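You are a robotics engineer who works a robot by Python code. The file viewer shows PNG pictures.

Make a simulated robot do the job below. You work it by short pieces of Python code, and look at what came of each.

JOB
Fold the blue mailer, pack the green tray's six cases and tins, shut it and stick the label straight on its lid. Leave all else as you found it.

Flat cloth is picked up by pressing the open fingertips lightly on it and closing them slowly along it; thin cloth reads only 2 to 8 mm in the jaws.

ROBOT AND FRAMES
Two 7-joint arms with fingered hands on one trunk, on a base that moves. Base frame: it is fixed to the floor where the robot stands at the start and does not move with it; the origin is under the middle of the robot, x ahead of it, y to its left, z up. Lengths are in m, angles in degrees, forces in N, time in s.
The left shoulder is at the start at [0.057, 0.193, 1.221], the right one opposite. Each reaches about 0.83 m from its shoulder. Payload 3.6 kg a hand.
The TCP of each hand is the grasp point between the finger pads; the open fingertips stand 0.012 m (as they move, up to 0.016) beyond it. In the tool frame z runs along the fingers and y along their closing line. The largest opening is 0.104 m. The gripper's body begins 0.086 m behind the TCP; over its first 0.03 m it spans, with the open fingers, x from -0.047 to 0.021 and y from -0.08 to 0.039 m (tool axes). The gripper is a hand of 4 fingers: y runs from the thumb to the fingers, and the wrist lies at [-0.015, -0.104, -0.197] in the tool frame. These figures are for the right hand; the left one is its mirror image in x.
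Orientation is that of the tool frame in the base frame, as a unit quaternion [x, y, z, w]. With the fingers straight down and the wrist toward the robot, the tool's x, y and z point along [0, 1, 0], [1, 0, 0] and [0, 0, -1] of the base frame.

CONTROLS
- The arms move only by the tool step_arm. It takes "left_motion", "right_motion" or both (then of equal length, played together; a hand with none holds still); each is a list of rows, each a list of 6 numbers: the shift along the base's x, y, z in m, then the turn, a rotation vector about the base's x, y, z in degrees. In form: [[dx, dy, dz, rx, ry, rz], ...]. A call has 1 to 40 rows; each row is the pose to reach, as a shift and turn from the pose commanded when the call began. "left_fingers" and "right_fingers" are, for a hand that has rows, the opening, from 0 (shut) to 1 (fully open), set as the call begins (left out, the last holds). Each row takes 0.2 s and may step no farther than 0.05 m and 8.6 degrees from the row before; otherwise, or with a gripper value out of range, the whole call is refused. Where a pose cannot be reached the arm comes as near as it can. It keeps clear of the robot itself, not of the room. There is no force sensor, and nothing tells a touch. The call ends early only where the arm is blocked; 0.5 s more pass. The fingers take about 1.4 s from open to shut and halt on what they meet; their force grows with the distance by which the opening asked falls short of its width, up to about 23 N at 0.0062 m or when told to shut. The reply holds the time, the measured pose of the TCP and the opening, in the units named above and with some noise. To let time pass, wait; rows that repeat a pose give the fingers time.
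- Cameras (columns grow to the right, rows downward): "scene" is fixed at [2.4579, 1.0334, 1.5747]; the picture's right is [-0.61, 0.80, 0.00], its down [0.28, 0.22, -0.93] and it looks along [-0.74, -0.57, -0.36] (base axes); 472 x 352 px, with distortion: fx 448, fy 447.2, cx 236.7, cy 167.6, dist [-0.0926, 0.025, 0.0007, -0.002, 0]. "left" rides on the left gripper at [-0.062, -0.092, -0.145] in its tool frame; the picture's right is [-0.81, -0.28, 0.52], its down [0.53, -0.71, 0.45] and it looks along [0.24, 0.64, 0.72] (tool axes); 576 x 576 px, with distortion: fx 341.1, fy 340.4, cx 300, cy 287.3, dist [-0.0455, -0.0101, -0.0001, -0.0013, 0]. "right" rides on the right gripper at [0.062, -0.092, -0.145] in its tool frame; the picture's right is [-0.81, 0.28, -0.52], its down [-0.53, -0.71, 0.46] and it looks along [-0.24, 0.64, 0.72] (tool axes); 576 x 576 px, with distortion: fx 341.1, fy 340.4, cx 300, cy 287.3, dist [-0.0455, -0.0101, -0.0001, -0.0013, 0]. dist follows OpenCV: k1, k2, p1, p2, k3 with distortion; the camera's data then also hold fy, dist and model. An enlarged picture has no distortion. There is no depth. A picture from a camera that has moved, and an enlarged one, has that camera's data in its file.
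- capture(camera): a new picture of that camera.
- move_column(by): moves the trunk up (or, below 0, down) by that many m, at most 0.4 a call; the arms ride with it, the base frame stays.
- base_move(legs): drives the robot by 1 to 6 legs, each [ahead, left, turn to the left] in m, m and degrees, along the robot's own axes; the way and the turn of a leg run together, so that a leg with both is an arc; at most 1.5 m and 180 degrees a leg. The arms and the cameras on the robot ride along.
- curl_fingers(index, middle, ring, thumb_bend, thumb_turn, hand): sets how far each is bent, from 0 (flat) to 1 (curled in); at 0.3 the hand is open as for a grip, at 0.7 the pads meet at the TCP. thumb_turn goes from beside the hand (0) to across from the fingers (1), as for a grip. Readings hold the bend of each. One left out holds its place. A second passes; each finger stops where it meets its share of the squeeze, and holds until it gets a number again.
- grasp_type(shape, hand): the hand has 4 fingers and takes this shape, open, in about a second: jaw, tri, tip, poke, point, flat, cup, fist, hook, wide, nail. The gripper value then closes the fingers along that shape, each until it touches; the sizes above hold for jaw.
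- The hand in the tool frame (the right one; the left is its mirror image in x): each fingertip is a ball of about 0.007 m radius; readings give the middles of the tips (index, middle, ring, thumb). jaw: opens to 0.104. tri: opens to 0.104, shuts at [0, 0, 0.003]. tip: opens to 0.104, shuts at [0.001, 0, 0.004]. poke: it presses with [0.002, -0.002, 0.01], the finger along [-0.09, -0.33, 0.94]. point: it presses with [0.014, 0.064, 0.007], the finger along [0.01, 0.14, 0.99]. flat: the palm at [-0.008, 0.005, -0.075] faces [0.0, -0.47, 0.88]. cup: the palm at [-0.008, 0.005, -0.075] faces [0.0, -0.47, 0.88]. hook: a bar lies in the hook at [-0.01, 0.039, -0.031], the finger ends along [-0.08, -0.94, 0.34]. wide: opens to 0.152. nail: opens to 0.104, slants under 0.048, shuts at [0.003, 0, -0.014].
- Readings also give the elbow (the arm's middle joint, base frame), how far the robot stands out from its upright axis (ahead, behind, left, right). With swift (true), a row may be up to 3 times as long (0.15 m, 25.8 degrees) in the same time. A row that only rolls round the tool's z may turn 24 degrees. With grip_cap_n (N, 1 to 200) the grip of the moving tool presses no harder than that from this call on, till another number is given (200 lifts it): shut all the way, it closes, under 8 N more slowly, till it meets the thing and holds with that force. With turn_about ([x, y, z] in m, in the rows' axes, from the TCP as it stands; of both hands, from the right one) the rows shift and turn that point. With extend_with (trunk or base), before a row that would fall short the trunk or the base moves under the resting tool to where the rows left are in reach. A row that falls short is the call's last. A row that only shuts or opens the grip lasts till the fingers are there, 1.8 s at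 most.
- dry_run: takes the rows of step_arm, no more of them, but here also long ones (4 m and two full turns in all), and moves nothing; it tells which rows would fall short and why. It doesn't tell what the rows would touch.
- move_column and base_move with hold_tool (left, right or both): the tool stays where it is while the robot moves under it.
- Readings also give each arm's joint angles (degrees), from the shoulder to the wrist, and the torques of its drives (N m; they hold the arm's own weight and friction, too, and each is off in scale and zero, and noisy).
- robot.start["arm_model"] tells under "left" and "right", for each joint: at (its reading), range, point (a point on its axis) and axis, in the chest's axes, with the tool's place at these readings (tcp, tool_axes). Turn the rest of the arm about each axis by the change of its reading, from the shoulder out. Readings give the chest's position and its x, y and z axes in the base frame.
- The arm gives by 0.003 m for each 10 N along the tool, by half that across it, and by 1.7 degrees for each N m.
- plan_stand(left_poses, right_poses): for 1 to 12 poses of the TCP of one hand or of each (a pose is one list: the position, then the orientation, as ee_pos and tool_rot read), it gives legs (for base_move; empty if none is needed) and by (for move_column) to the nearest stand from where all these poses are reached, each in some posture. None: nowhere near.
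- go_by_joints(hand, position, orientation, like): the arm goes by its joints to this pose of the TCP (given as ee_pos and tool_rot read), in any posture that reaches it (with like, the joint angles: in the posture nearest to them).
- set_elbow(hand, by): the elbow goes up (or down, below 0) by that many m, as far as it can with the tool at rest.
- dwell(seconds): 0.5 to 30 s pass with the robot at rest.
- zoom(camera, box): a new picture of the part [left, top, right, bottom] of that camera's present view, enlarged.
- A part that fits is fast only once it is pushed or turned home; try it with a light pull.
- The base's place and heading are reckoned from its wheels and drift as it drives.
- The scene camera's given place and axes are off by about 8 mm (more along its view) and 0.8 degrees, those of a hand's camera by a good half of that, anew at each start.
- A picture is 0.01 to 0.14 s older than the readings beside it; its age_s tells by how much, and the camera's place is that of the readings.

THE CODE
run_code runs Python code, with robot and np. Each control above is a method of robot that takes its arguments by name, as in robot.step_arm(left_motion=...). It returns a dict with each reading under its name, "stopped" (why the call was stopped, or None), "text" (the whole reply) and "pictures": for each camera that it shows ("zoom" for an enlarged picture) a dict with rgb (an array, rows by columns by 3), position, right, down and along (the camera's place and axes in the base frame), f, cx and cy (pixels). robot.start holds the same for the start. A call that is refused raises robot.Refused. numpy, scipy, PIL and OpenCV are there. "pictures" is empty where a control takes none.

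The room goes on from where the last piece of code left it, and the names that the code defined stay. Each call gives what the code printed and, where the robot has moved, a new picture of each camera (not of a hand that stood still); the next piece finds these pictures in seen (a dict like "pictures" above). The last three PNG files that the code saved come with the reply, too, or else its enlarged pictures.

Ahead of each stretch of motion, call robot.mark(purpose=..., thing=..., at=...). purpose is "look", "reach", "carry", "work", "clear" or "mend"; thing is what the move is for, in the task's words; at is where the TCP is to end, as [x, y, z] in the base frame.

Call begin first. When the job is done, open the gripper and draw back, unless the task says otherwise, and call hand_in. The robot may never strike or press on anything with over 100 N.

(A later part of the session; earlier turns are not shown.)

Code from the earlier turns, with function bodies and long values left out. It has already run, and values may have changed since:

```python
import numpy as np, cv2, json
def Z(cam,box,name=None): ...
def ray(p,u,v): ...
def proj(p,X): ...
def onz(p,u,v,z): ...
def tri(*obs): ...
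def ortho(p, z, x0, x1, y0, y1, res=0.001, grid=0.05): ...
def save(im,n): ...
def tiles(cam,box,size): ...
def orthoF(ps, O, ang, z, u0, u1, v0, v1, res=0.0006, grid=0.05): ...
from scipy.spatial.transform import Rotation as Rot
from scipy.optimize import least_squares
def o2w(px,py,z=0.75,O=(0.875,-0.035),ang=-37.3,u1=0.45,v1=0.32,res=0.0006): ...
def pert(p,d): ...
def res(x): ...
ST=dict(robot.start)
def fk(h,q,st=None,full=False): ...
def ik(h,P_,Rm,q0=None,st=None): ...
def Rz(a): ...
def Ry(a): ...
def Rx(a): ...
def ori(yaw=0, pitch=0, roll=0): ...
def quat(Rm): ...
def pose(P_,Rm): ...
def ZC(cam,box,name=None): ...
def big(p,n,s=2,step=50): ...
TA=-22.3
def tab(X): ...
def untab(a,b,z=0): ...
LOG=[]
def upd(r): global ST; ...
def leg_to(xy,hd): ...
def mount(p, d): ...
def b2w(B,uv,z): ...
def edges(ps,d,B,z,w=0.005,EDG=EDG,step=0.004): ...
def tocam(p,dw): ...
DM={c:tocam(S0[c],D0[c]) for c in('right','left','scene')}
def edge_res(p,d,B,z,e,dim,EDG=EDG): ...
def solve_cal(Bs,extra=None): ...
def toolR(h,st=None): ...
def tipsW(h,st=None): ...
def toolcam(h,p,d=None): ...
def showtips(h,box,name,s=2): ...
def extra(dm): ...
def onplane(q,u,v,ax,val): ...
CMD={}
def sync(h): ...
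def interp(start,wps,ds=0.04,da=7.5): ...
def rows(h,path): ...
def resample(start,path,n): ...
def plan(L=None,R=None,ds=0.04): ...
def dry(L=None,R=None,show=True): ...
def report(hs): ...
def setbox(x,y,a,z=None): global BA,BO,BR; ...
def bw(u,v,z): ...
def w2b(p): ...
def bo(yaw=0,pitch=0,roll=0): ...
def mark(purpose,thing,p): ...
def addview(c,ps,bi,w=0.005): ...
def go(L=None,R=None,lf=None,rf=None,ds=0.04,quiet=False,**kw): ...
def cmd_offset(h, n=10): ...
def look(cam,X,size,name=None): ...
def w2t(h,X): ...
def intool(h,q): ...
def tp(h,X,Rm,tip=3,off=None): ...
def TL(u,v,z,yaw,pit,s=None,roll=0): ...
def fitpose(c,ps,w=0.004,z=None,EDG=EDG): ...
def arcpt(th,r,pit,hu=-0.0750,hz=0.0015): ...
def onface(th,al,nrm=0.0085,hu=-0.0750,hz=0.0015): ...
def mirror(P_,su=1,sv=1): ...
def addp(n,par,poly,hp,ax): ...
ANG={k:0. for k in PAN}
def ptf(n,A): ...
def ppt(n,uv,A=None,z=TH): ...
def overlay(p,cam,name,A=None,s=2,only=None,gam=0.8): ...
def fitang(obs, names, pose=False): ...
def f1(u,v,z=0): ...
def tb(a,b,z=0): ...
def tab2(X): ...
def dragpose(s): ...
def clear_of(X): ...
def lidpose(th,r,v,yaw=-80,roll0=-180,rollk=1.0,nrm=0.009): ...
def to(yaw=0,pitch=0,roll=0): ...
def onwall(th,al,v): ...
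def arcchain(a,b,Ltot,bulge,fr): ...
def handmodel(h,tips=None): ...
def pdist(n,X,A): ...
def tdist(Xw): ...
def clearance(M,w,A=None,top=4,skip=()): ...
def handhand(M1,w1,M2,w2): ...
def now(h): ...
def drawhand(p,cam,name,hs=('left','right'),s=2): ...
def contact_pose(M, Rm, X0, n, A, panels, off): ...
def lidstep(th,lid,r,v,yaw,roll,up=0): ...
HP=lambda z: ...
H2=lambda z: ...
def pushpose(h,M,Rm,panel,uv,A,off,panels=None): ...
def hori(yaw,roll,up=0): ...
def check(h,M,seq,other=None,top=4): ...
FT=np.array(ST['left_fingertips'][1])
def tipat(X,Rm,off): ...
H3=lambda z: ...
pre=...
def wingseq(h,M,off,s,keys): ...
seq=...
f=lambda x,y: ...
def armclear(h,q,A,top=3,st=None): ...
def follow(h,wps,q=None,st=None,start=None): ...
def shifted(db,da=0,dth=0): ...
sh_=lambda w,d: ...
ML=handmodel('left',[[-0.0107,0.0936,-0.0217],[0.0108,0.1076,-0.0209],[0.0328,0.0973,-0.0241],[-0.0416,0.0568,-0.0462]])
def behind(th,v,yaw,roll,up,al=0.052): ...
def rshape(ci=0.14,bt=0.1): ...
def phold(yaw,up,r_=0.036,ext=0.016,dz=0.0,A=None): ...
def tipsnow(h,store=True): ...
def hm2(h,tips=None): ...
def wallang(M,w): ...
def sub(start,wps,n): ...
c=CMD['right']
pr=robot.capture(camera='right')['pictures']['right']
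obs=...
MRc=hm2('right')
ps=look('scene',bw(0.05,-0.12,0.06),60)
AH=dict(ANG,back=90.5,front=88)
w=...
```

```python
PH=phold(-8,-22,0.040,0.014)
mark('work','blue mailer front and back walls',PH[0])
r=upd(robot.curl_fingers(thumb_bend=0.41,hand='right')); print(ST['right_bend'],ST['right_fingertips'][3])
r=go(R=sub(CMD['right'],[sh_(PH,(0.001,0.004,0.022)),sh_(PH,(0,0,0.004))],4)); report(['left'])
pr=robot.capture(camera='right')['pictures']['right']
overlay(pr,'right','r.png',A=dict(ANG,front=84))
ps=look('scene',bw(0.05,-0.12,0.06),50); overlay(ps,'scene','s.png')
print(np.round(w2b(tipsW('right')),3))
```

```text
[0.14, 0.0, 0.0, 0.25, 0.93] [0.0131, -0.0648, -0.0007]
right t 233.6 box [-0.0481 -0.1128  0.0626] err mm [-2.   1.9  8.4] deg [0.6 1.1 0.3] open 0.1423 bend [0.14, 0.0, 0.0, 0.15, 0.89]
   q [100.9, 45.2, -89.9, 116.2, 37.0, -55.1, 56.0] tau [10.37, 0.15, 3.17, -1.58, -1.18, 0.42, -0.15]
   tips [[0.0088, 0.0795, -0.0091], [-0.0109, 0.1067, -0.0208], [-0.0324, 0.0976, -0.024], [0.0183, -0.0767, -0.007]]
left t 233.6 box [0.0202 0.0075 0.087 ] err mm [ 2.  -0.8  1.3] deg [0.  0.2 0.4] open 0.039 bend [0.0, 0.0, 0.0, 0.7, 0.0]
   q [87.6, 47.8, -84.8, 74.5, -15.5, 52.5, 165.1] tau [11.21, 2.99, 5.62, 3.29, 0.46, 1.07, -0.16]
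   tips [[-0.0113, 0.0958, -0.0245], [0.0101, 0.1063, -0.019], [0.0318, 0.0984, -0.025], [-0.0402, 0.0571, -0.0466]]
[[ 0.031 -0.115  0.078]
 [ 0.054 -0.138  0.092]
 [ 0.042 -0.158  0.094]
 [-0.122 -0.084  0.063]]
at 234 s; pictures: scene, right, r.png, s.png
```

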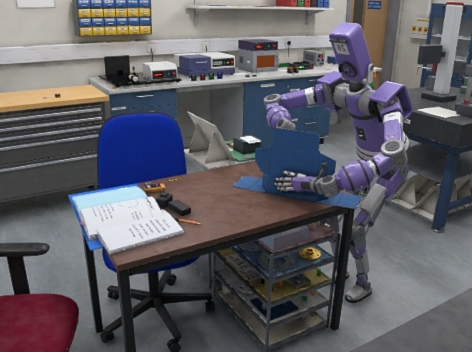

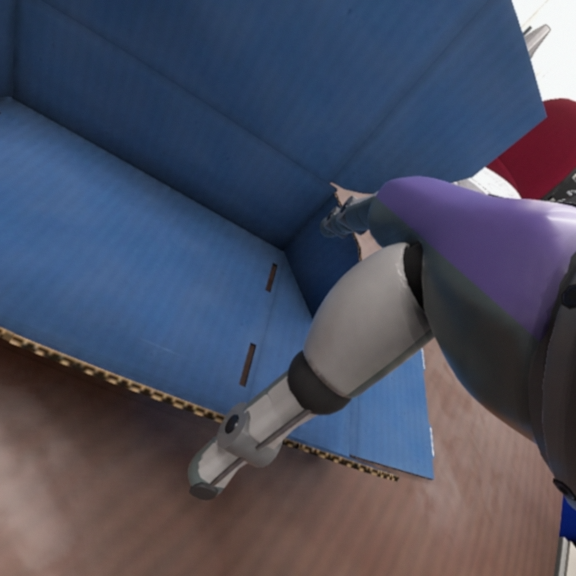

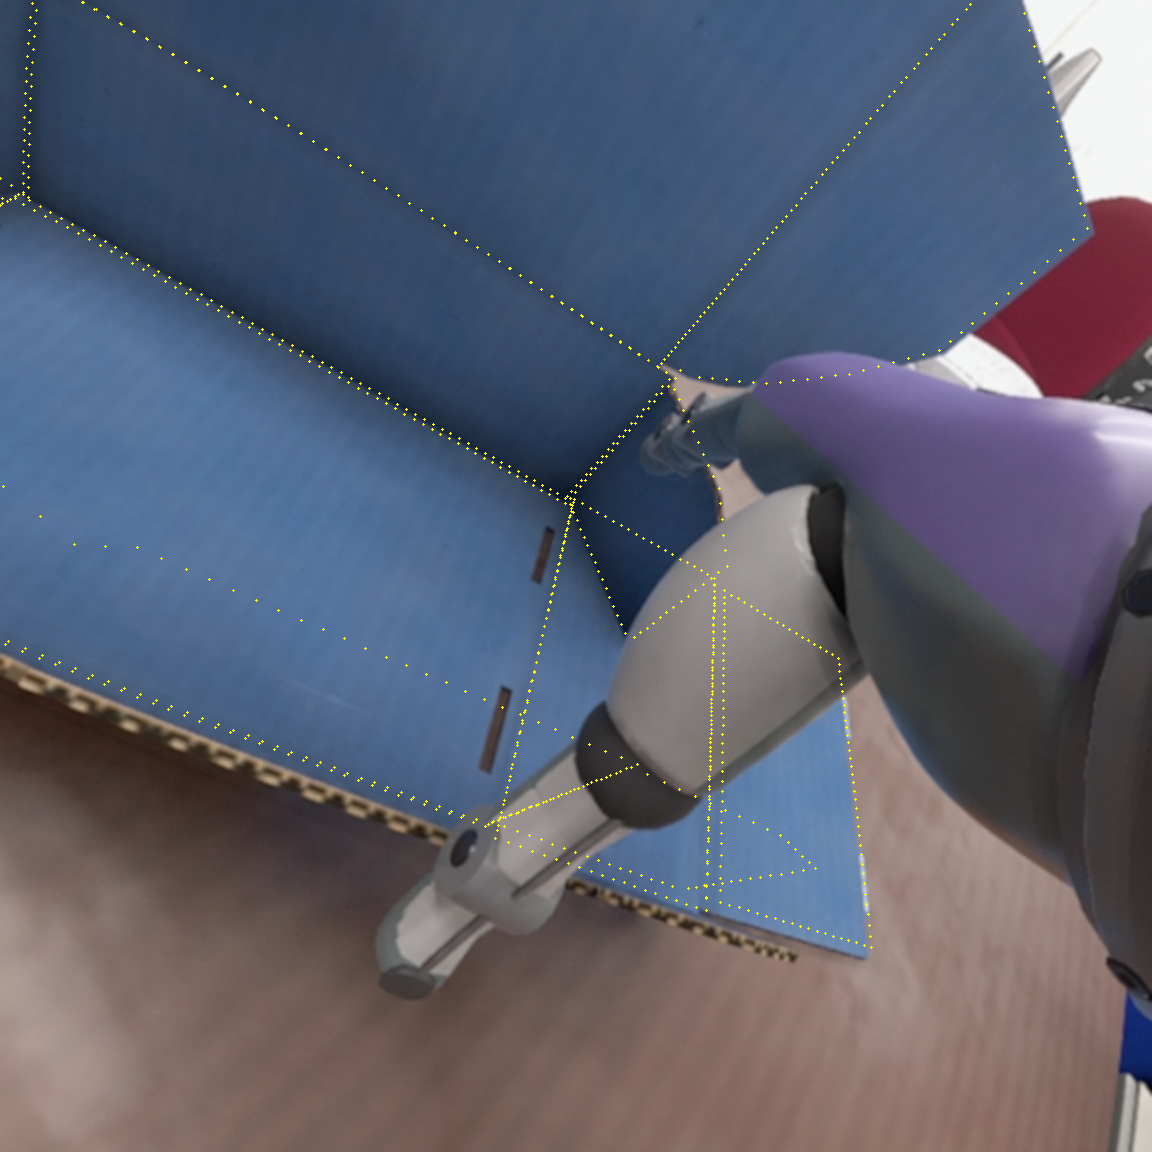

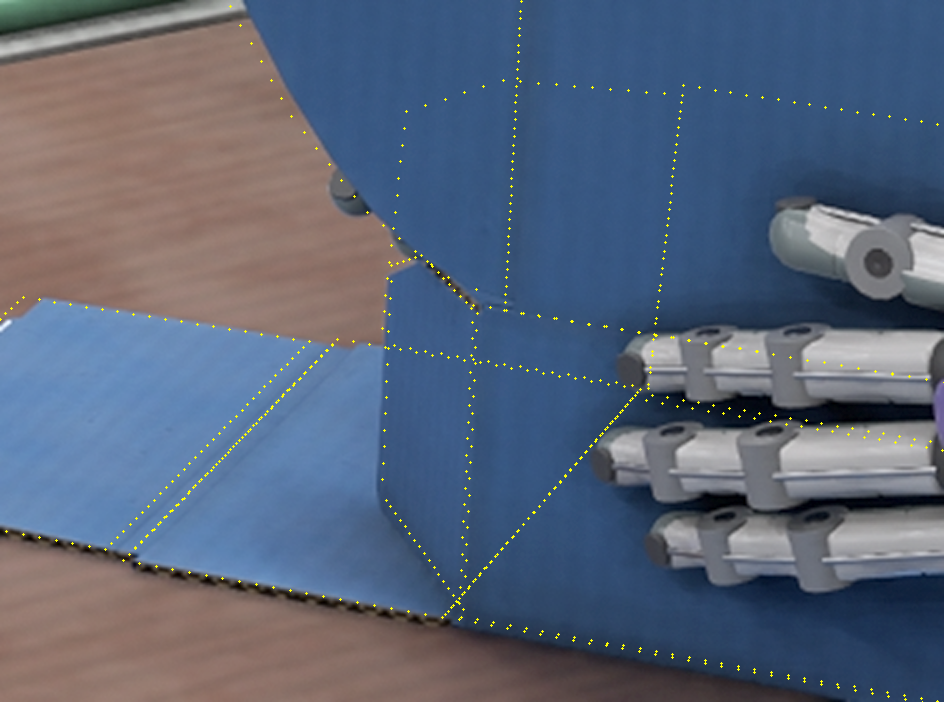

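```python
TT=np.array([0.006,-0.046,0.0035])
for up in(-30,-34,-37,-40):
    w=phold(-8,up,0.040,0.013); T_=np.array(ST['right_fingertips']); T_[3]=TT
    print(up,np.round(w2b(w[0]+T_@w[1].T),3).tolist(),clearance(hm2('right',T_),w,AH,3,skip=('front',)),np.round(follow('right',[w])[0][0]))
w=phold(-8,-34,0.040,0.013,dz=0.006)
t=dry(R=[w])
if t.startswith('every'):
    mark('mend','blue mailer front and back walls',w[0])
    r=go(R=sub(CMD['right'],[w],8)); report(['left'])
    pr=robot.capture(camera='right')['pictures']['right']
    overlay(pr,'right','r.png',A=dict(ANG,front=84))
    print(np.round(w2b(tipsW('right')),3))
```

```text
-30 [[0.029, -0.116, 0.07], [0.054, -0.14, 0.081], [0.042, -0.16, 0.084], [-0.096, -0.102, 0.062]] [(-0.4, 'ebR', 'middleT'), (14.2, 'efR', 'thumb6'), (18.4, 'dfR', 'middleT')] [104.  42. -91. 113.  47. -59.  51.]
-34 [[0.028, -0.116, 0.071], [0.053, -0.14, 0.08], [0.042, -0.16, 0.084], [-0.097, -0.101, 0.072]] [(-0.9, 'ebR', 'middleT'), (14.8, 'efR', 'thumb6'), (18.7, 'dfR', 'middle7')] [107.  41. -90. 110.  53. -63.  49.]
-37 [[0.027, -0.116, 0.072], [0.053, -0.14, 0.079], [0.041, -0.16, 0.084], [-0.098, -0.101, 0.079]] [(-1.3, 'ebR', 'middleT'), (15.8, 'efR', 'thumbT'), (18.6, 'dfR', 'middle7')] [108.  39. -90. 109.  57. -65.  47.]
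-40 [[0.026, -0.116, 0.073], [0.052, -0.14, 0.079], [0.041, -0.16, 0.084], [-0.098, -0.101, 0.087]] [(-1.6, 'ebR', 'middleT'), (16.7, 'efR', 'thumbT'), (18.6, 'dfR', 'middle7')] [109.  38. -90. 107.  61. -67.  45.]
every row is in reach
right t 235.7 box [-0.0518 -0.1125  0.0764] err mm [ 0.8  1.3 -0.1] deg [ 0.2 -0.2  0.4] open 0.1272 bend [0.14, 0.0, 0.0, 0.32, 0.92]
   q [107.5, 40.7, -90.8, 111.2, 53.5, -62.4, 49.1] tau [15.79, 0.65, 7.47, 1.24, -0.56, 0.44, 0.05]
   tips [[0.0088, 0.0795, -0.0091], [-0.0109, 0.1067, -0.0208], [-0.0324, 0.0976, -0.024], [0.0129, -0.0606, 0.0004]]
left t 235.7 box [0.0197 0.0072 0.0865] err mm [ 1.5 -1.1  0.8] deg [ 0.1  0.2 -0.2] open 0.0391 bend [0.0, 0.0, 0.02, 0.7, 0.0]
   q [87.4, 47.5, -84.9, 74.1, -15.5, 53.0, 165.0] tau [12.51, 3.55, 6.24, 1.15, 0.61, 0.46, -0.1]
   tips [[-0.0113, 0.0958, -0.0245], [0.0099, 0.1059, -0.0197], [0.0318, 0.0944, -0.0206], [-0.0402, 0.0571, -0.0466]]
[[ 0.029 -0.114  0.077]
 [ 0.054 -0.138  0.086]
 [ 0.043 -0.158  0.09 ]
 [-0.11  -0.092  0.082]]
at 236 s; pictures: scene, right, r.png
```

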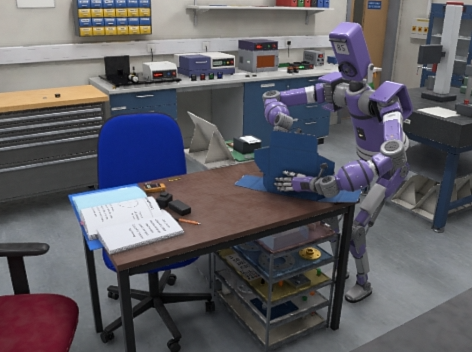

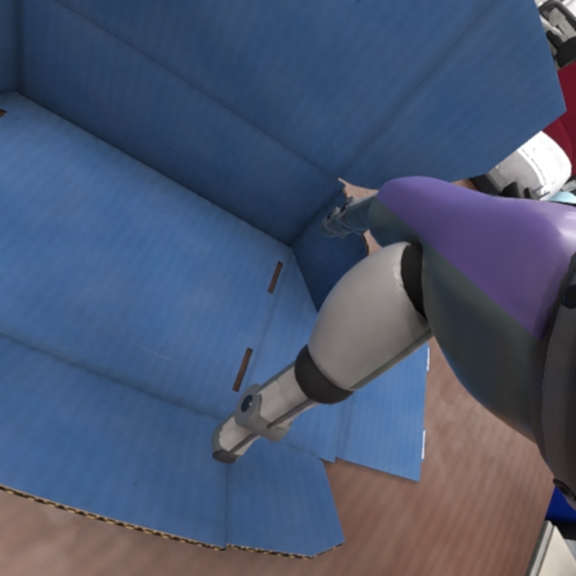

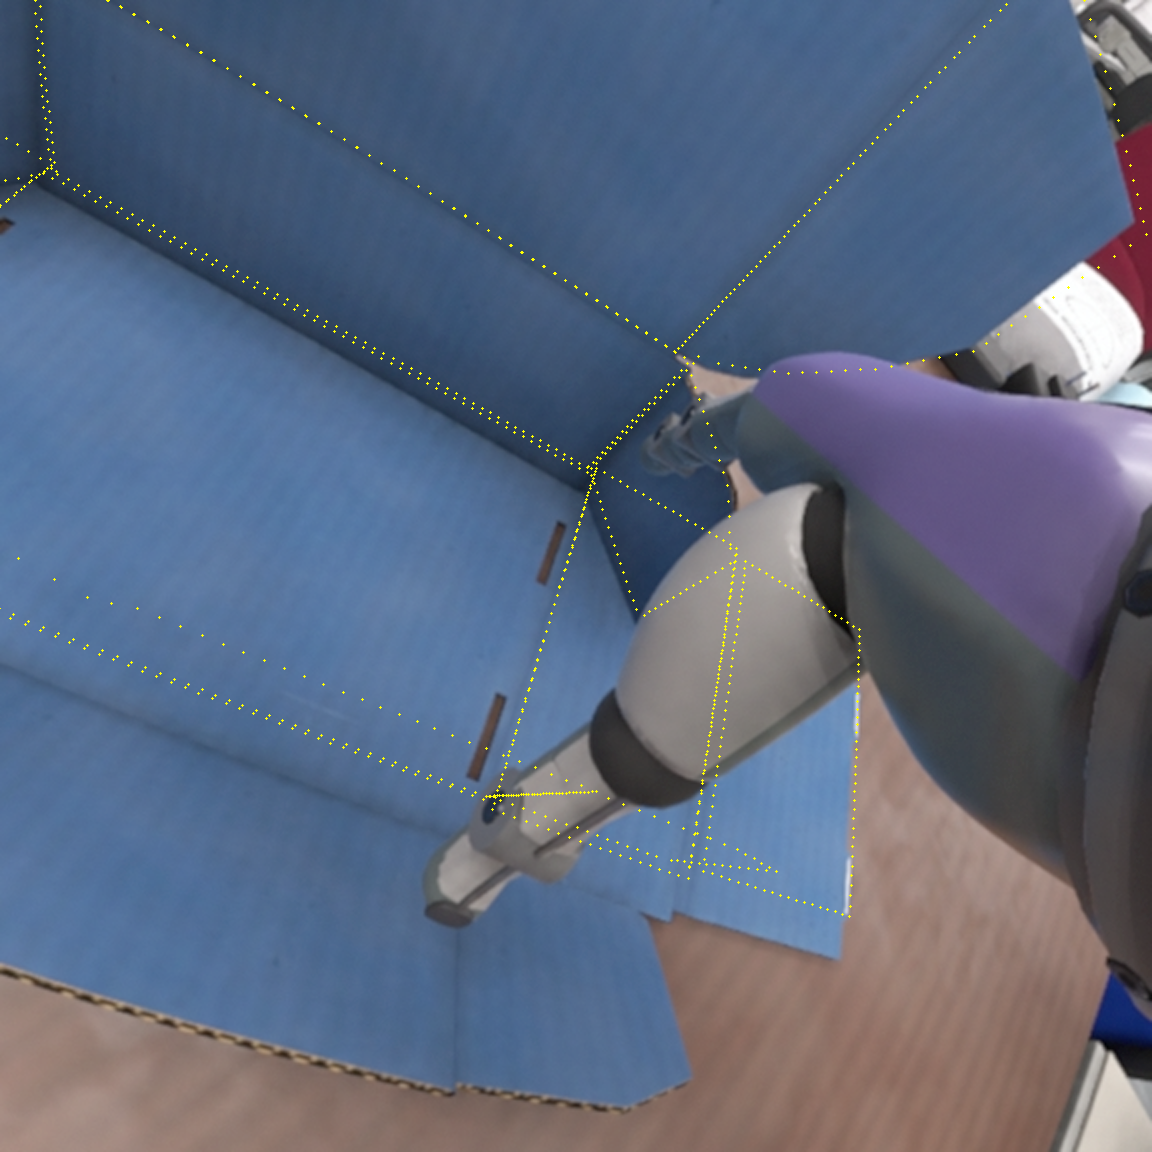

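```python
obs=[(pr,'right','base',(0.0406,-0.112),f(551,553)),(pr,'right','base',(-0.0406,-0.112),f(487,737)),(pr,'right','base',(0.0742,0.1138),f(35,185)),(pr,'right','base',(0.0742,-0.1138),f(587,492)),
(pr,'right','iwR',(-0.0712,-0.2857),f(840,959)),(pr,'right','lid',(0.157,-0.1075),f(676,353)),(pr,'right','front',(-0.1577,-0.1153),f(455,1092)),(pr,'right','efR',(-0.14,-0.1878),f(689,1078)),(pr,'right','dfR',(0.275,-0.1794),f(1134,220))]
ANG['front']=40
fitang(obs,['back','front'],pose=True)
print(tab2(BO),BA-TA)
for l in LOG:
    if 127<l['time']<138 and 'right_ee_pos' in l:
        Rm=toolR('right',l); print(l['time'],np.round(tab2(np.array(l['right_ee_pos'])),3),'pitch',round(np.degrees(np.arccos(-Rm[2,2])),1),l['right_opening'])
print(np.round(w2b(tipsW('right')),3),clearance(hm2('right'),now('right'),ANG,3))
```

```text
{'back': np.float64(83.4), 'front': np.float64(42.1)} [-11.3   2.1  -1.3] res [ 0.9 -1.1  0.8 -1.3  2.2  2.  -4.7  0.1  0.7  0.2 -1.5  2.8 -1.4 -0.3  2.   0.5  0.2 -1.4]
[0.2006 0.4268 0.    ] 36.434023762465
127.9 [0.223 0.348 0.09 ] pitch 36.2 0.0569
129.1 [0.25  0.334 0.043] pitch 42.3 0.0518
131.4 [0.249 0.334 0.042] pitch 42.1 0.0004
135.1 [0.145 0.326 0.045] pitch 42.2 0.0004
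136.8 [0.144 0.326 0.045] pitch 42.3 0.0412
[[ 0.043 -0.116  0.077]
 [ 0.068 -0.138  0.086]
 [ 0.057 -0.159  0.09 ]
 [-0.096 -0.096  0.082]] [(2.5, 'ebR', 'middleT'), (12.3, 'dfR', 'middleT'), (20.8, 'back', 'middleT')]
at 236 s; pictures: none, as the robot has not moved
```

```python
A0=dict(ANG,back=60,lid=-1,owL=6,ebL=58,efL=60)
def fgrip(th,al=0.05,v=-0.03,pitch=None,back=0.0):
    Rm=bo(0,90-th if pitch is None else pitch); return (onwall(th,al,v)-Rm[:,2]*back,Rm)
JAW=lambda o:[[0.006,0.007+0.052*o,0.0035],[-0.011,0.007+0.052*o,0.004],[-0.028,0.008+0.052*o,0],[0,-0.008-0.052*o,0.003]]
MJ=hm2('right',JAW(0.42))
G0=fgrip(42,0.054,pitch=41); G0=sh_(G0,(0.002,0,0.003))
Gp=(G0[0]-G0[1][:,2]*0.05,G0[1])
print(clearance(MJ,G0,A0,4),clearance(MJ,Gp,A0,3))
c=CMD['right']; RW=[sh_(c,(-0.01,0,0.03)),(sh_(c,(-0.045,0.03,0.04))[0],bo(-4,18)),sh_(Gp,(0.0,0,0.03))]
for w in RW: print(clearance(hm2('right'),w,A0,2))
w1,_=behind(62,-0.04,-101,-110,-12)
LW=[sh_(w1,(0.004,0,0.002)),tipat(bw(0.14,0.11,0.047),hori(-98,-108,-10),FT),tipat(bw(0.135,0.20,0.05),hori(-95,-70,-8),FT),tipat(bw(0.08,0.28,0.06),hori(-92,-25,-2),FT),tipat(bw(0.045,0.315,0.035),hori(-90,0,6),FT)]
check('left',ML,[(w,A0) for w in LW])
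print([np.round(np.degrees(Rot.from_matrix(BR.T@w[1]@ori(-90,28).T).as_rotvec()),0).tolist() for w,_ in pre+seq])
t=dry(L=LW,R=RW+[Gp,G0])
```

```text
[(11.8, 'table', 'thumbT'), (18.0, 'front', 'thumbT'), (48.3, 'base', 'middleT'), (58.4, 'efR', 'ringT')] [(22.6, 'front', 'thumbT'), (49.5, 'table', 'thumbT'), (64.7, 'efR', 'ringT')]
[(24.1, 'ebR', 'middleT'), (54.8, 'front', 'thumbT')]
[(33.1, 'front', 'thumbT'), (54.8, 'efR', 'thumbT')]
[(49.1, 'front', 'thumbT'), (61.3, 'table', 'thumbT')]
[ 87  40 -88  48  -3  80 170] 0.0 [ 0.12  -0.04   0.041] [(-2.2, 'lid', 'thumb3'), (1.0, 'back', 'indexT'), (7.4, 'dfL', 'thumb0'), (14.6, 'table', 'ring7')] 
[ 80  56 -87  51  -1  92 162] 0.0 [0.142 0.11  0.046] [(14.7, 'dfL', 'thumb6'), (18.3, 'lid', 'indexT'), (19.1, 'table', 'ring7'), (19.5, 'back', 'indexT')] 
[ 76  70 -85  60 -10  85 125] 0.0 [0.137 0.2   0.051] [(43.6, 'table', 'ringT'), (54.1, 'dfL', 'indexT'), (62.5, 'owL', 'ringT'), (65.5, 'iwL', 'ringT')] 
[ 68  90 -92  82   3  65  66] 0.0 [0.081 0.28  0.062] [(35.5, 'iwL', 'ringT'), (76.9, 'table', 'middleT'), (82.0, 'stL', 'middleT'), (87.4, 'owL', 'middleT')] 
[ 56  87 -98  80  28  68  19] 0.0 [0.045 0.315 0.037] [(27.6, 'iwL', 'middleT'), (60.9, 'table', 'indexT'), (104.7, 'stL', 'middleT'), (111.0, 'owL', 'middleT')] 
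[[5.0, 0.0, 5.0], [3.0, 0.0, 5.0], [-0.0, -0.0, 5.0], [-2.0, -0.0, 5.0], [-3.0, -0.0, 5.0], [-3.0, -0.0, 5.0], [-3.0, -0.0, 5.0], [-2.0, -0.0, 5.0], [-0.0, -0.0, 5.0], [3.0, 0.0, 5.0], [5.0, 0.0, 5.0], [5.0, 0.0, 5.0]]
right hand would fall short: row 3, 4 (row 3: joint 4 at its end (1 is at the shoulder); short by 0.049 m and 13.0 degrees; another posture of the arm reaches the last pose; with extend_with the robot looks for a place from which the rows are in reach)
at 236 s; pictures: scene
```

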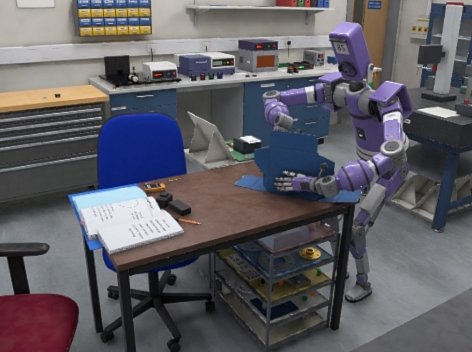

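```python
TH_=np.array(JAW(0.42)[3])
RW=[sh_(c,(-0.008,0,0.028)),tipat(bw(-0.135,-0.075,0.095),bo(6,10),TH_)]
RW2=[tipat(bw(-0.153,-0.055,0.068),bo(6,18),TH_),tipat(bw(-0.15,-0.04,0.04),bo(2,32),TH_),fgrip(42,0.054,v=-0.035,pitch=39)]
RW2[-1]=sh_(RW2[-1],(0.002,0,0.003))
for w in RW: print(clearance(hm2('right'),w,A0,2),clearance(MJ,w,A0,2))
for w in RW2: print(clearance(MJ,w,A0,3))
print([np.round(q).astype(int).tolist() for q,_,_ in follow('right',RW+RW2)])
t=dry(R=RW+RW2); t2=dry(L=LW)
```

```text
[(21.8, 'ebR', 'middleT'), (54.0, 'front', 'thumbT')] [(55.8, 'ebR', 'ring6'), (67.5, 'front', 'thumbT')]
[(39.7, 'front', 'thumbT'), (63.1, 'efR', 'thumbT')] [(30.4, 'front', 'thumbT'), (49.2, 'efR', 'thumbT')]
[(13.0, 'front', 'thumbT'), (56.8, 'efR', 'ringT'), (61.0, 'table', 'thumbT')]
[(12.7, 'front', 'thumbT'), (33.0, 'table', 'thumbT'), (53.9, 'efR', 'ringT')]
[(12.5, 'table', 'thumbT'), (18.0, 'front', 'thumbT'), (47.3, 'base', 'middleT')]
[[110, 43, -89, 115, 57, -65, 49], [100, 58, -90, 136, 34, -51, 52], [87, 61, -90, 141, 10, -47, 61], [66, 61, -85, 138, -29, -43, 79], [58, 57, -82, 131, -48, -42, 90]]
every row is in reach
every row is in reach
at 236 s; pictures: scene
```

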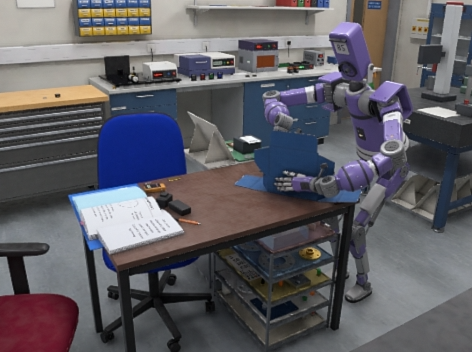

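```python
mark('clear','blue mailer back wall',RW[0][0])
r=go(L=sub(CMD['left'],LW[:1],4),R=sub(CMD['right'],[sh_(c,(-0.008,0,0.035))],4),quiet=True)
mark('reach','blue mailer front wall',RW2[-1][0])
r=go(L=LW[1:],R=[RW[1]+(0.015,),RW2[0]+(0.012,)],rf=0.42)
ANG.update(A0)
pr=robot.capture(camera='right')['pictures']['right']; pl=robot.capture(camera='left')['pictures']['left']
overlay(pr,'right','r.png'); overlay(pl,'left','l.png')
ps=look('scene',bw(0.05,0.0,0.1),150); overlay(ps,'scene','s.png')
```

```text
left t 242.0 box [ 0.0351  0.3925 -0.0387] err mm [ 0.8 -0.2  2. ] deg [0.  0.1 0.4] open 0.0391 bend [0.0, 0.0, 0.0, 0.7, 0.0]
   q [44.1, 87.5, -85.1, 80.7, 27.4, 67.7, 19.6] tau [1.65, 15.13, 2.76, -0.6, 0.28, 0.87, 0.06]
   tips [[-0.0113, 0.0948, -0.0227], [0.0101, 0.1059, -0.019], [0.0331, 0.097, -0.0241], [-0.0402, 0.0571, -0.0466]]
right t 242.0 box [-0.1252 -0.0525  0.081 ] err mm [ 0.5 -0.4  0.9] deg [-0.4 -0.1 -0.1] open 0.0429 bend [0.54, 0.53, 0.53, 0.54, 1.0]
   q [87.4, 61.8, -89.1, 140.9, 11.1, -46.9, 60.3] tau [9.93, 3.24, 5.42, 3.46, -0.52, 0.54, 0.0]
   tips [[0.0058, 0.0273, 0.0032], [-0.0112, 0.029, 0.0038], [-0.0279, 0.0289, -0.0004], [-0.001, -0.0291, 0.0028]]
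at 242 s; pictures: scene, right, left, r.png, l.png, s.png
```

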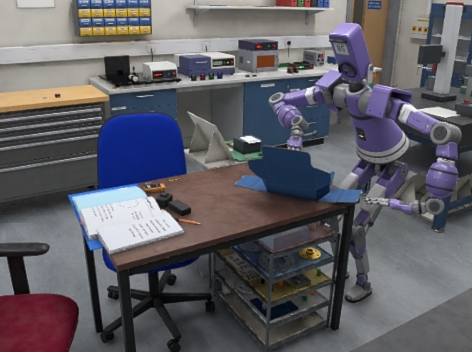

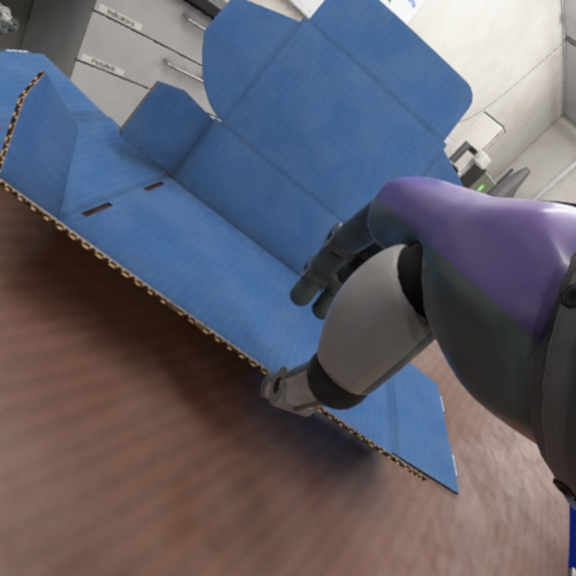

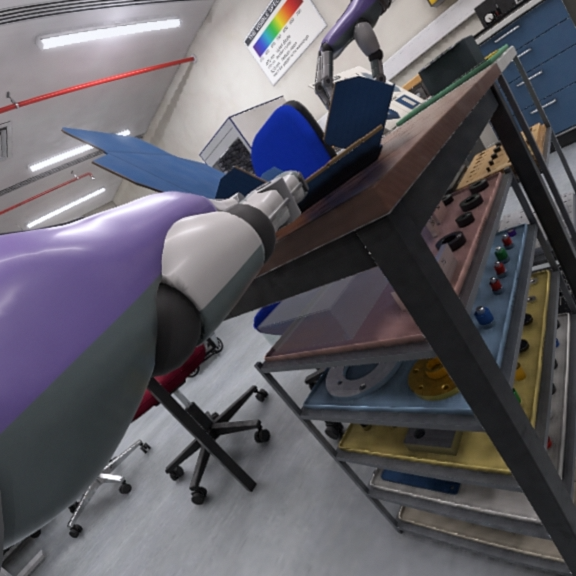

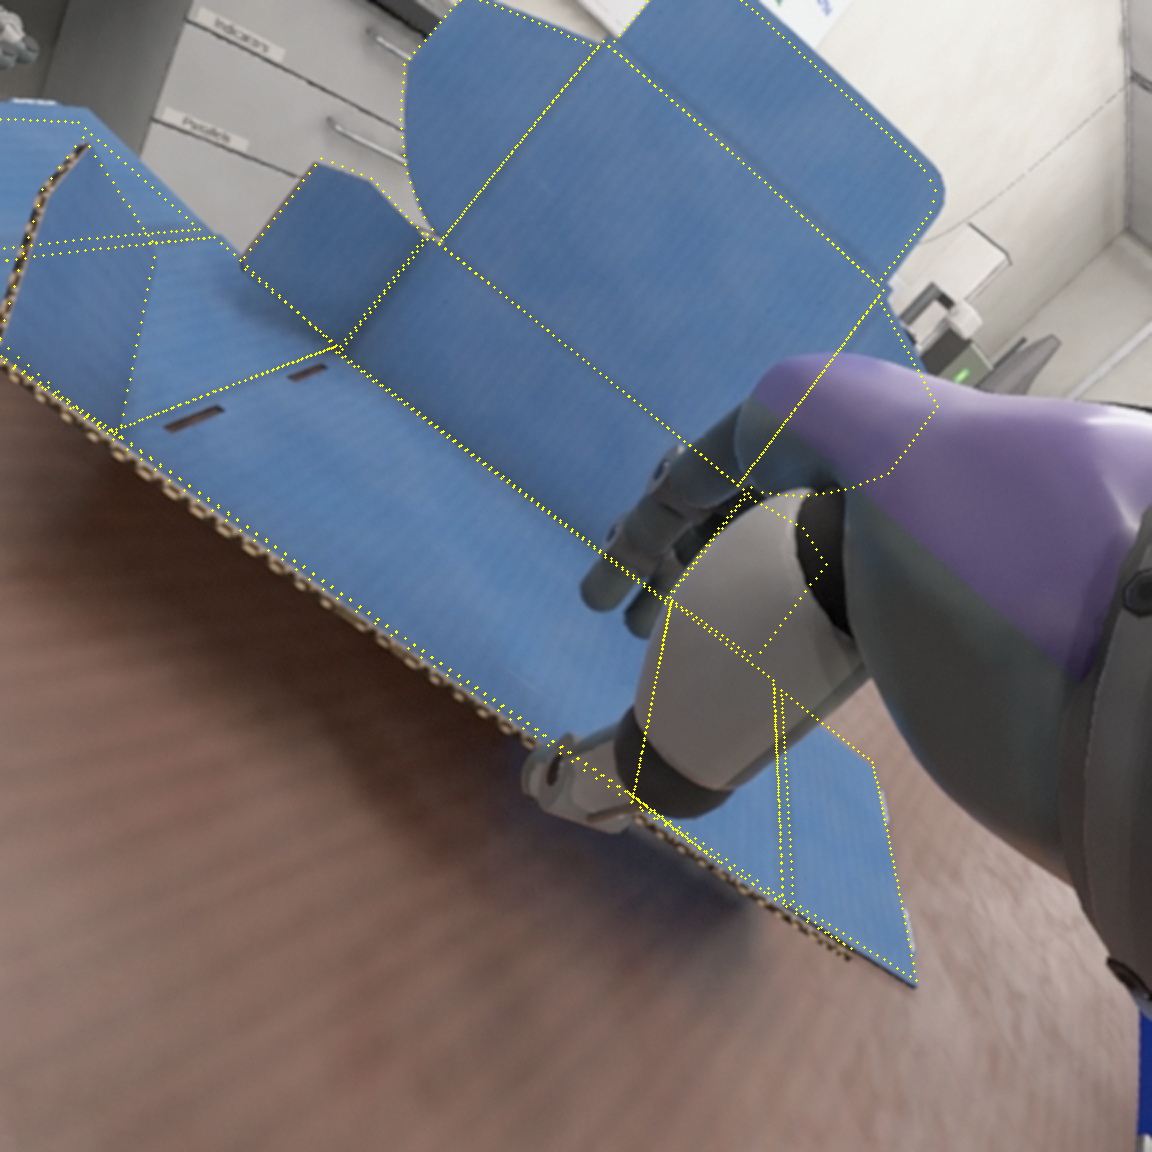

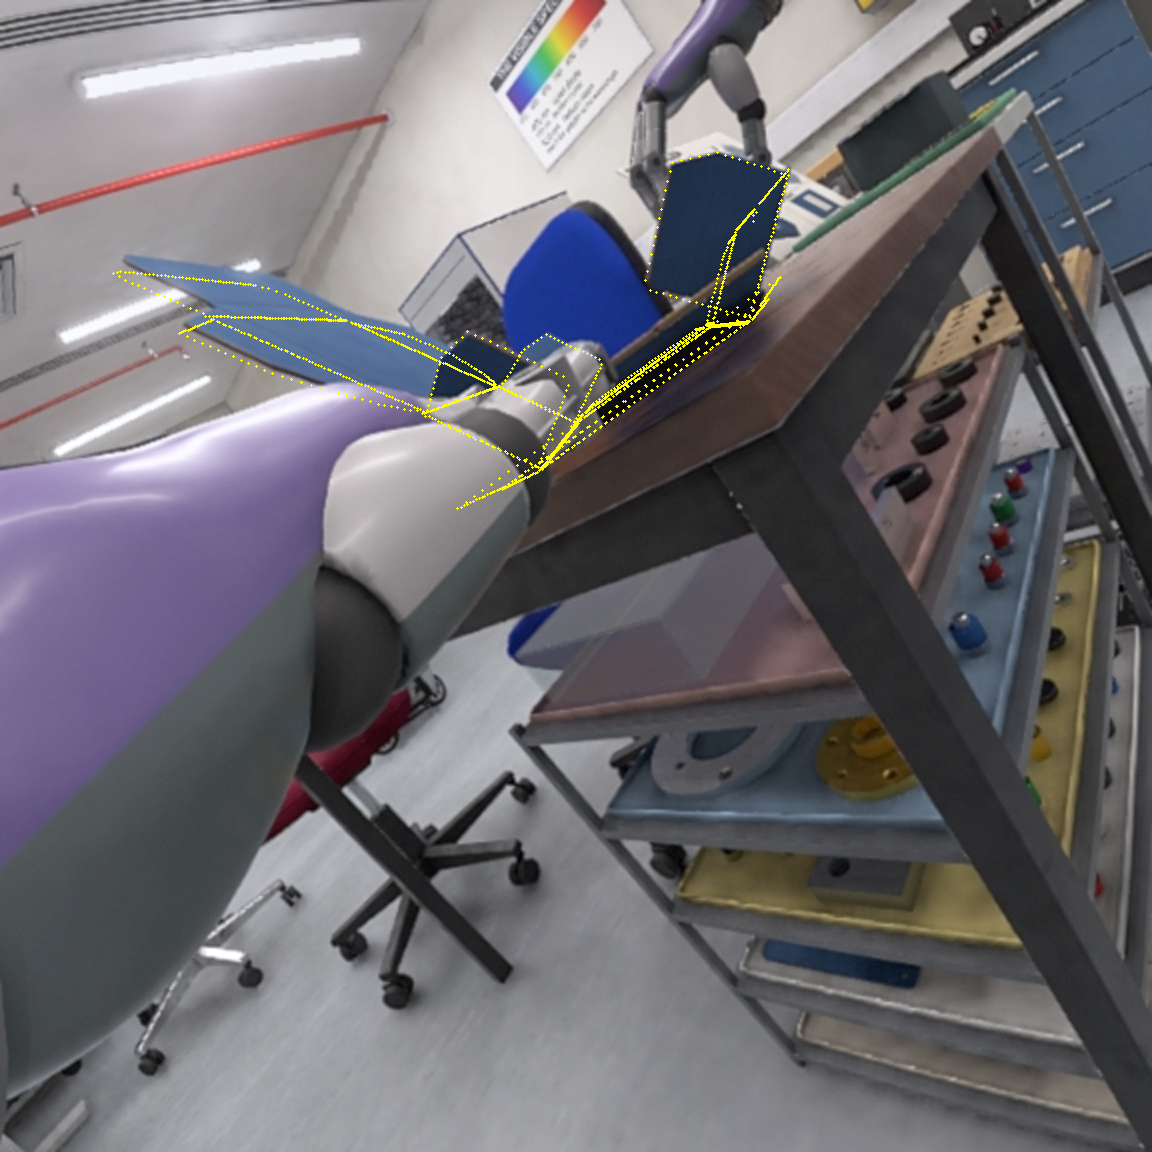

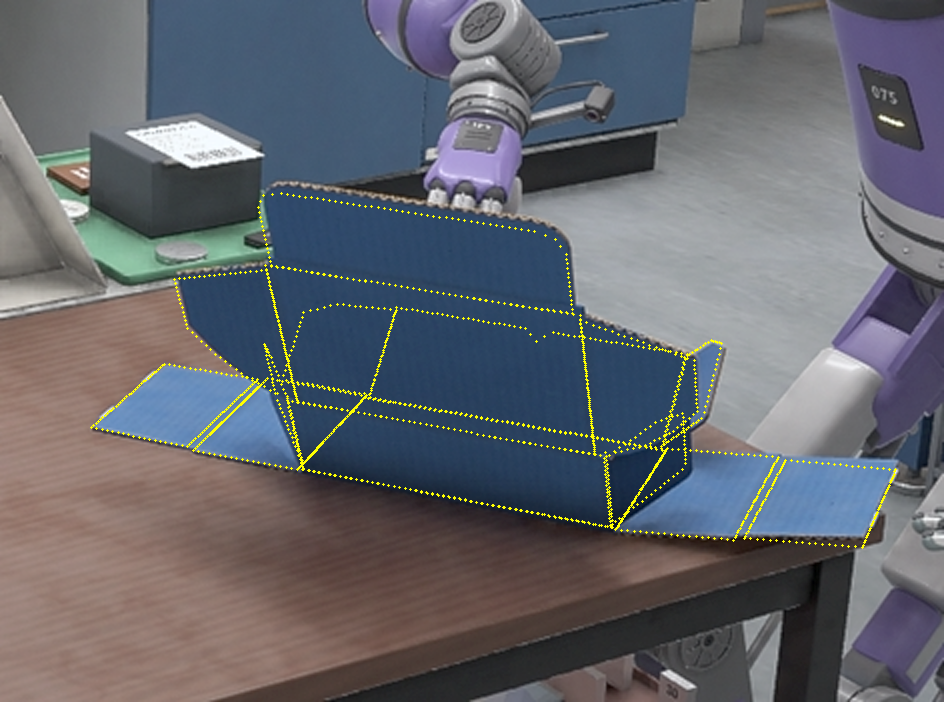

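```python
ANG.update(owL=9,front=41.5,back=60.5)
mark('reach','blue mailer front wall',RW2[-1][0])
r=go(R=[w+(0.015,) for w in RW2[1:]],quiet=True)
r=go(R=[CMD['right']],rf=0.0,grip_cap_n=200)
G1=fgrip(55,0.054,v=-0.035,pitch=33)
mark('work','blue mailer front wall',G1[0])
r=go(R=[G1+(0.006,)])
ANG.update(front=55)
pr=robot.capture(camera='right')['pictures']['right']; pl=robot.capture(camera='left')['pictures']['left']
overlay(pr,'right','r.png'); overlay(pl,'left','l.png')
```

```text
right t 245.3 box [-0.1147 -0.0372  0.0418] err mm [-0.9 -2.2  1.2] deg [ 0.1 -0.2  0.2] open 0.0 bend [0.71, 0.7, 0.7, 0.7, 1.0]
   q [58.1, 57.0, -81.6, 131.6, -47.0, -41.1, 90.3] tau [7.97, 4.38, 4.19, 5.27, -0.69, -0.04, 0.09]
   tips [[0.0068, 0.0064, 0.0028], [-0.0109, 0.0064, 0.0042], [-0.0272, 0.0064, 0.0003], [-0.0001, -0.0071, 0.003]]
right t 246.4 box [-0.1066 -0.0348  0.0471] err mm [0.1 0.2 1.4] deg [-0.1 -0.4 -0.1] open 0.0 bend [0.7, 0.71, 0.71, 0.7, 1.0]
   q [64.7, 55.7, -83.6, 134.1, -30.6, -45.1, 79.9] tau [7.89, 3.46, 4.24, 4.98, -0.76, 0.33, 0.06]
   tips [[0.0097, 0.0067, 0.0033], [-0.012, 0.0041, 0.0029], [-0.0278, 0.0026, -0.0005], [0.0012, -0.0073, 0.0032]]
at 246 s; pictures: scene, right, r.png, l.png
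```

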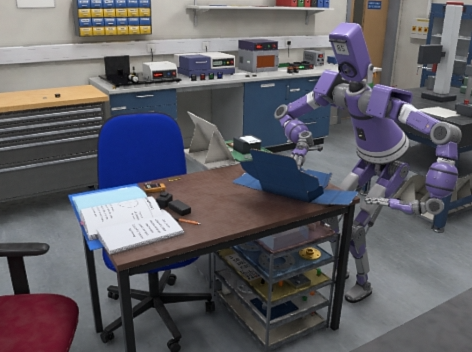

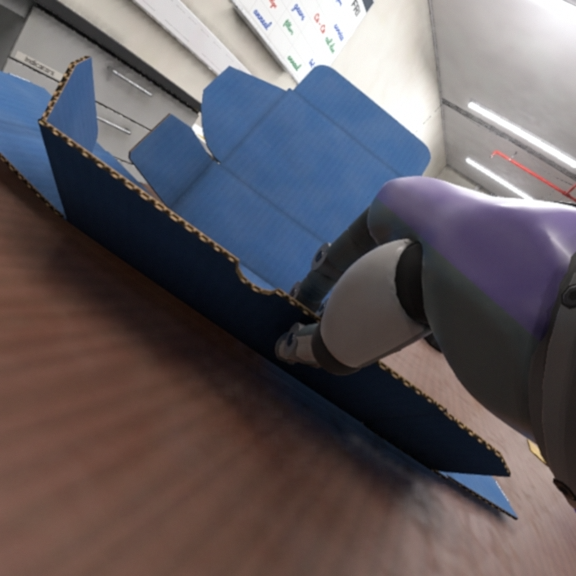

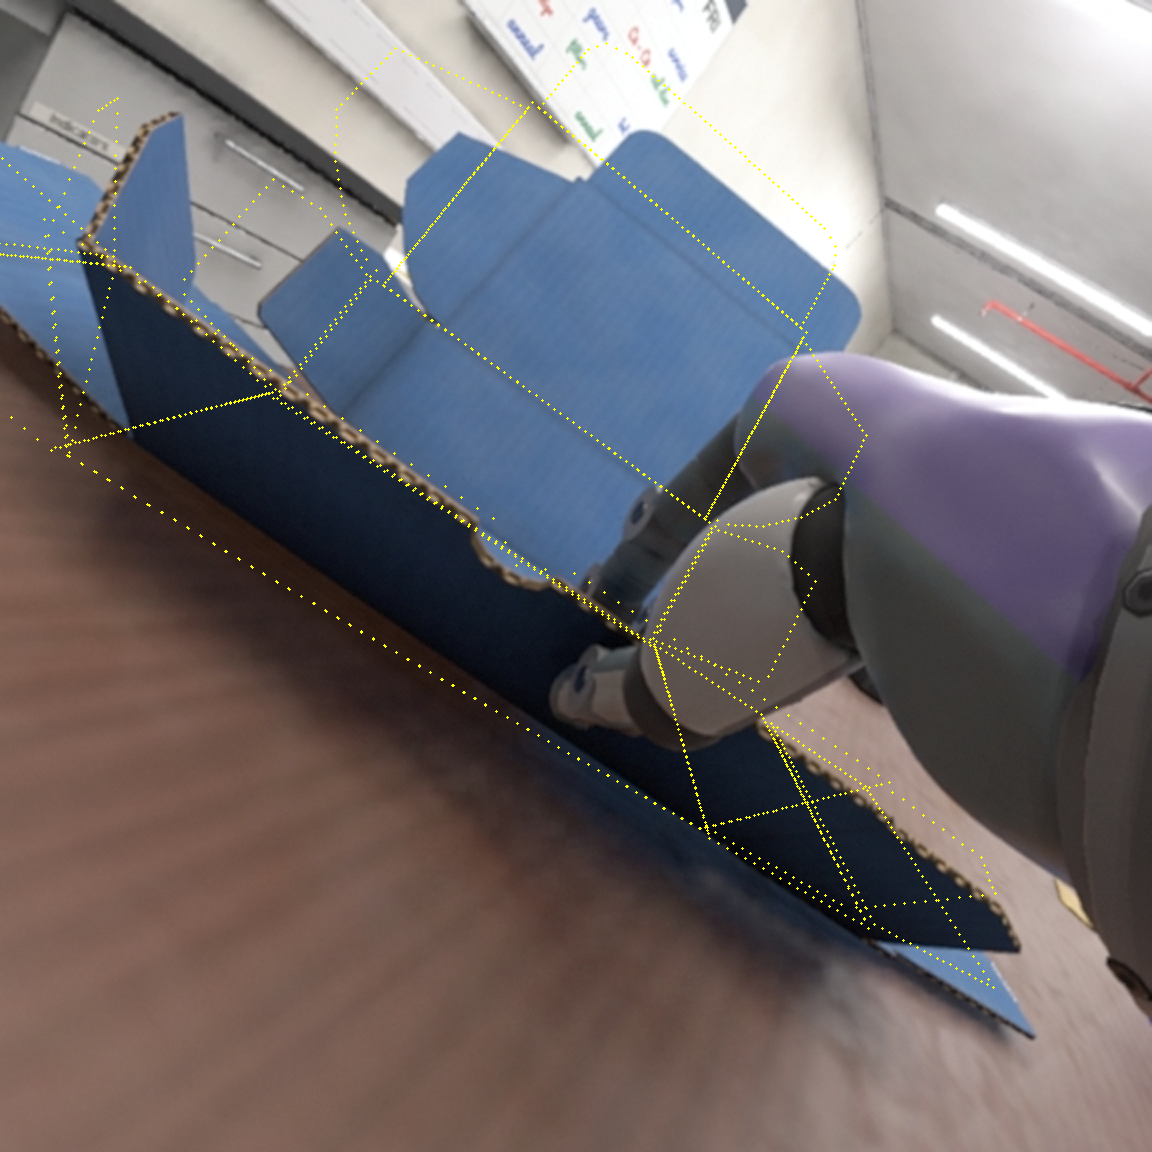

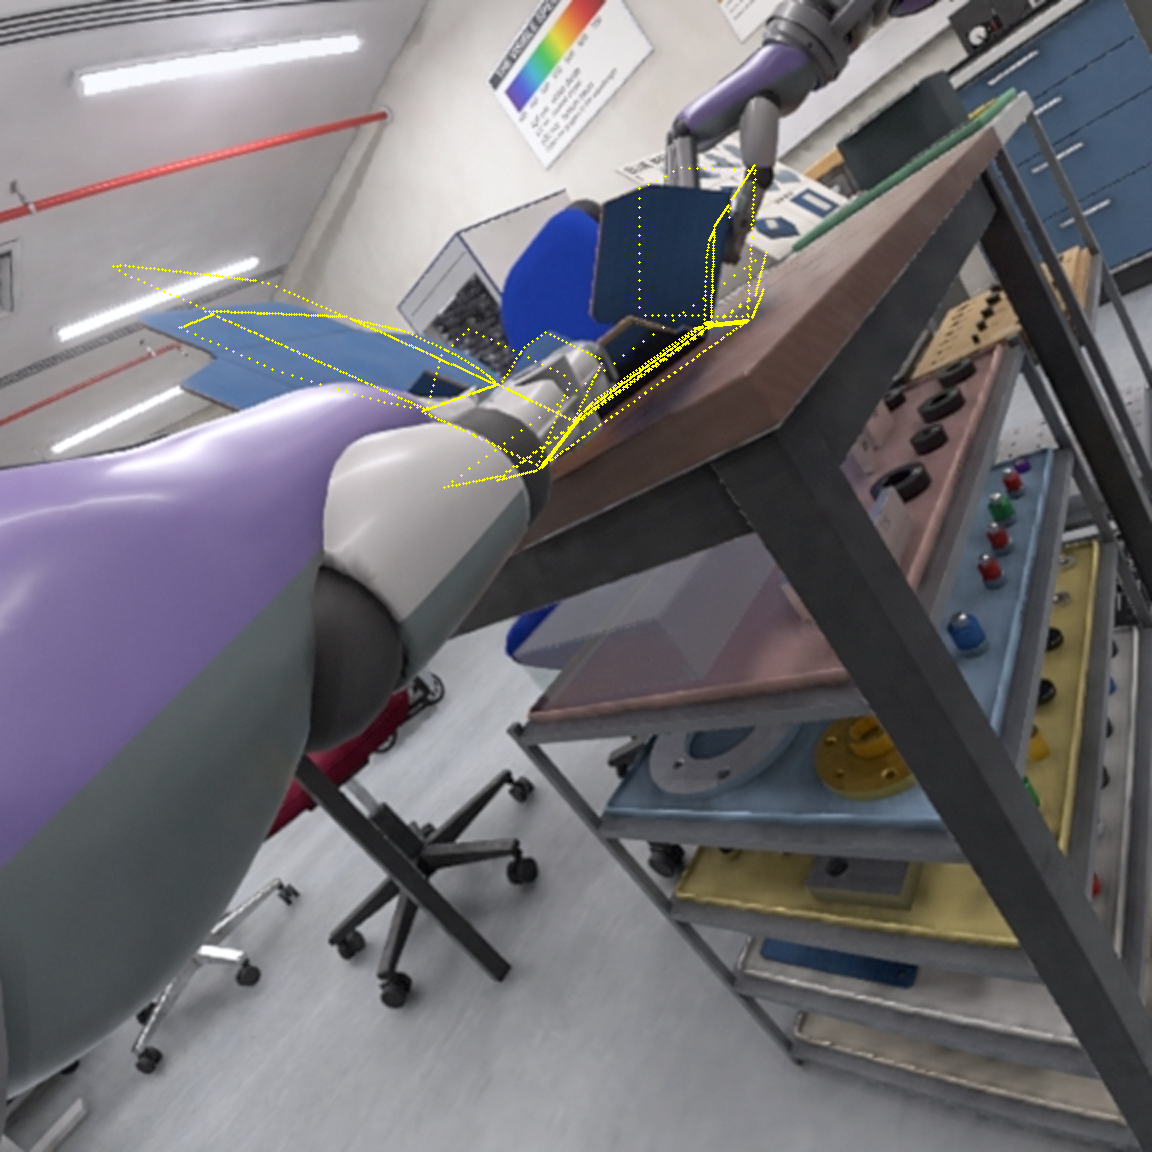

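```python
def fit6(obs,names,tilt=True):
    def pose_(x):
        t=x[len(names):]; R_=Rz(BA+t[2]); o=BO+BR@np.array([t[0],t[1],0])/1000
        if tilt: R_=R_@Ry(t[3])@Rx(t[4]); o=o+np.array([0,0,t[5]/1000])
        return R_,o
    def g(x):
        A=dict(ANG); A.update(zip(names,x)); R_,o=pose_(x)
        return np.concatenate([proj(mount(p,DM[c]),ppt(n,uv[:2],A,z=uv[2] if len(uv)>2 else 0.0015)@R_.T+o)[0]-px for p,c,n,uv,px in obs])
    s=least_squares(g,[ANG[n] for n in names]+[0]*(6 if tilt else 3))
    print(dict(zip(names,np.round(s.x,1).tolist())),'pose',np.round(s.x[len(names):],1),'res',np.round(s.fun,1)); return s.x
ps=look('scene',bw(0.05,0.0,0.08),150); overlay(ps,'scene','s.png')
obs=[(pr,'right','base',(-0.0757,0.1168,0),f(133,437)),(pr,'right','front',(-0.1577,0.1153),f(80,243)),(pr,'right','front',(-0.1577,0.011),f(474,527)),(pr,'right','efR',(-0.14,-0.1878),f(1019,948)),(pr,'right','iwR',(-0.0712,-0.2857),f(1033,1036)),
(pr,'right','lid',(0.157,0.1075),f(432,320)),(pr,'right','lid',(0.3065,0.1075),f(580,180)),(pr,'right','dfL',(0.275,0.1794),f(459,133)),(pr,'right','ebL',(0.14,0.1878),f(338,230)),(pr,'right','efL',(-0.14,0.1878),f(180,114)),
(pl,'left','front',(-0.1577,0.1153),f(735,190)),(pl,'left','efL',(-0.14,0.1878),f(602,200)),(pl,'left','efL',(-0.081,0.186),f(594,318))]
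x=fit6(obs,['back','lid','front','efL','ebL'])
x=fit6(obs,['back','lid','front','efL','ebL'],tilt=False)
```

```text
{'back': 66.6, 'lid': -12.3, 'front': 43.4, 'efL': 61.6, 'ebL': 62.3} pose [ 11.5 -13.9  -7.3   2.6   0.1   0.8] res [ 1.1  2.1 -0.4 -0.5 -0.3 -0.9 -0.1  0.5 -0.7  0.1  2.9  0.8 -1.9  0.1 -1.  -1.2 -0.1  0.2  1.1 -2.3 -0.3  0.2  2.   1.2  0.   1.2]
{'back': 63.9, 'lid': -13.8, 'front': 48.7, 'efL': 61.6, 'ebL': 63.5} pose [ 10.2 -13.2  -7.2] res [-4.1  7.7 -1.   3.1 -2.5  0.8 -3.7  0.9 -3.6  3.7  3.2 -1.5 -2.5  0.1 -1.4 -1.5  1.1 -2.5 -0.8  6.1 -0.3  2.4  2.5  6.8  3.   6.6]
at 246 s; pictures: s.png
```

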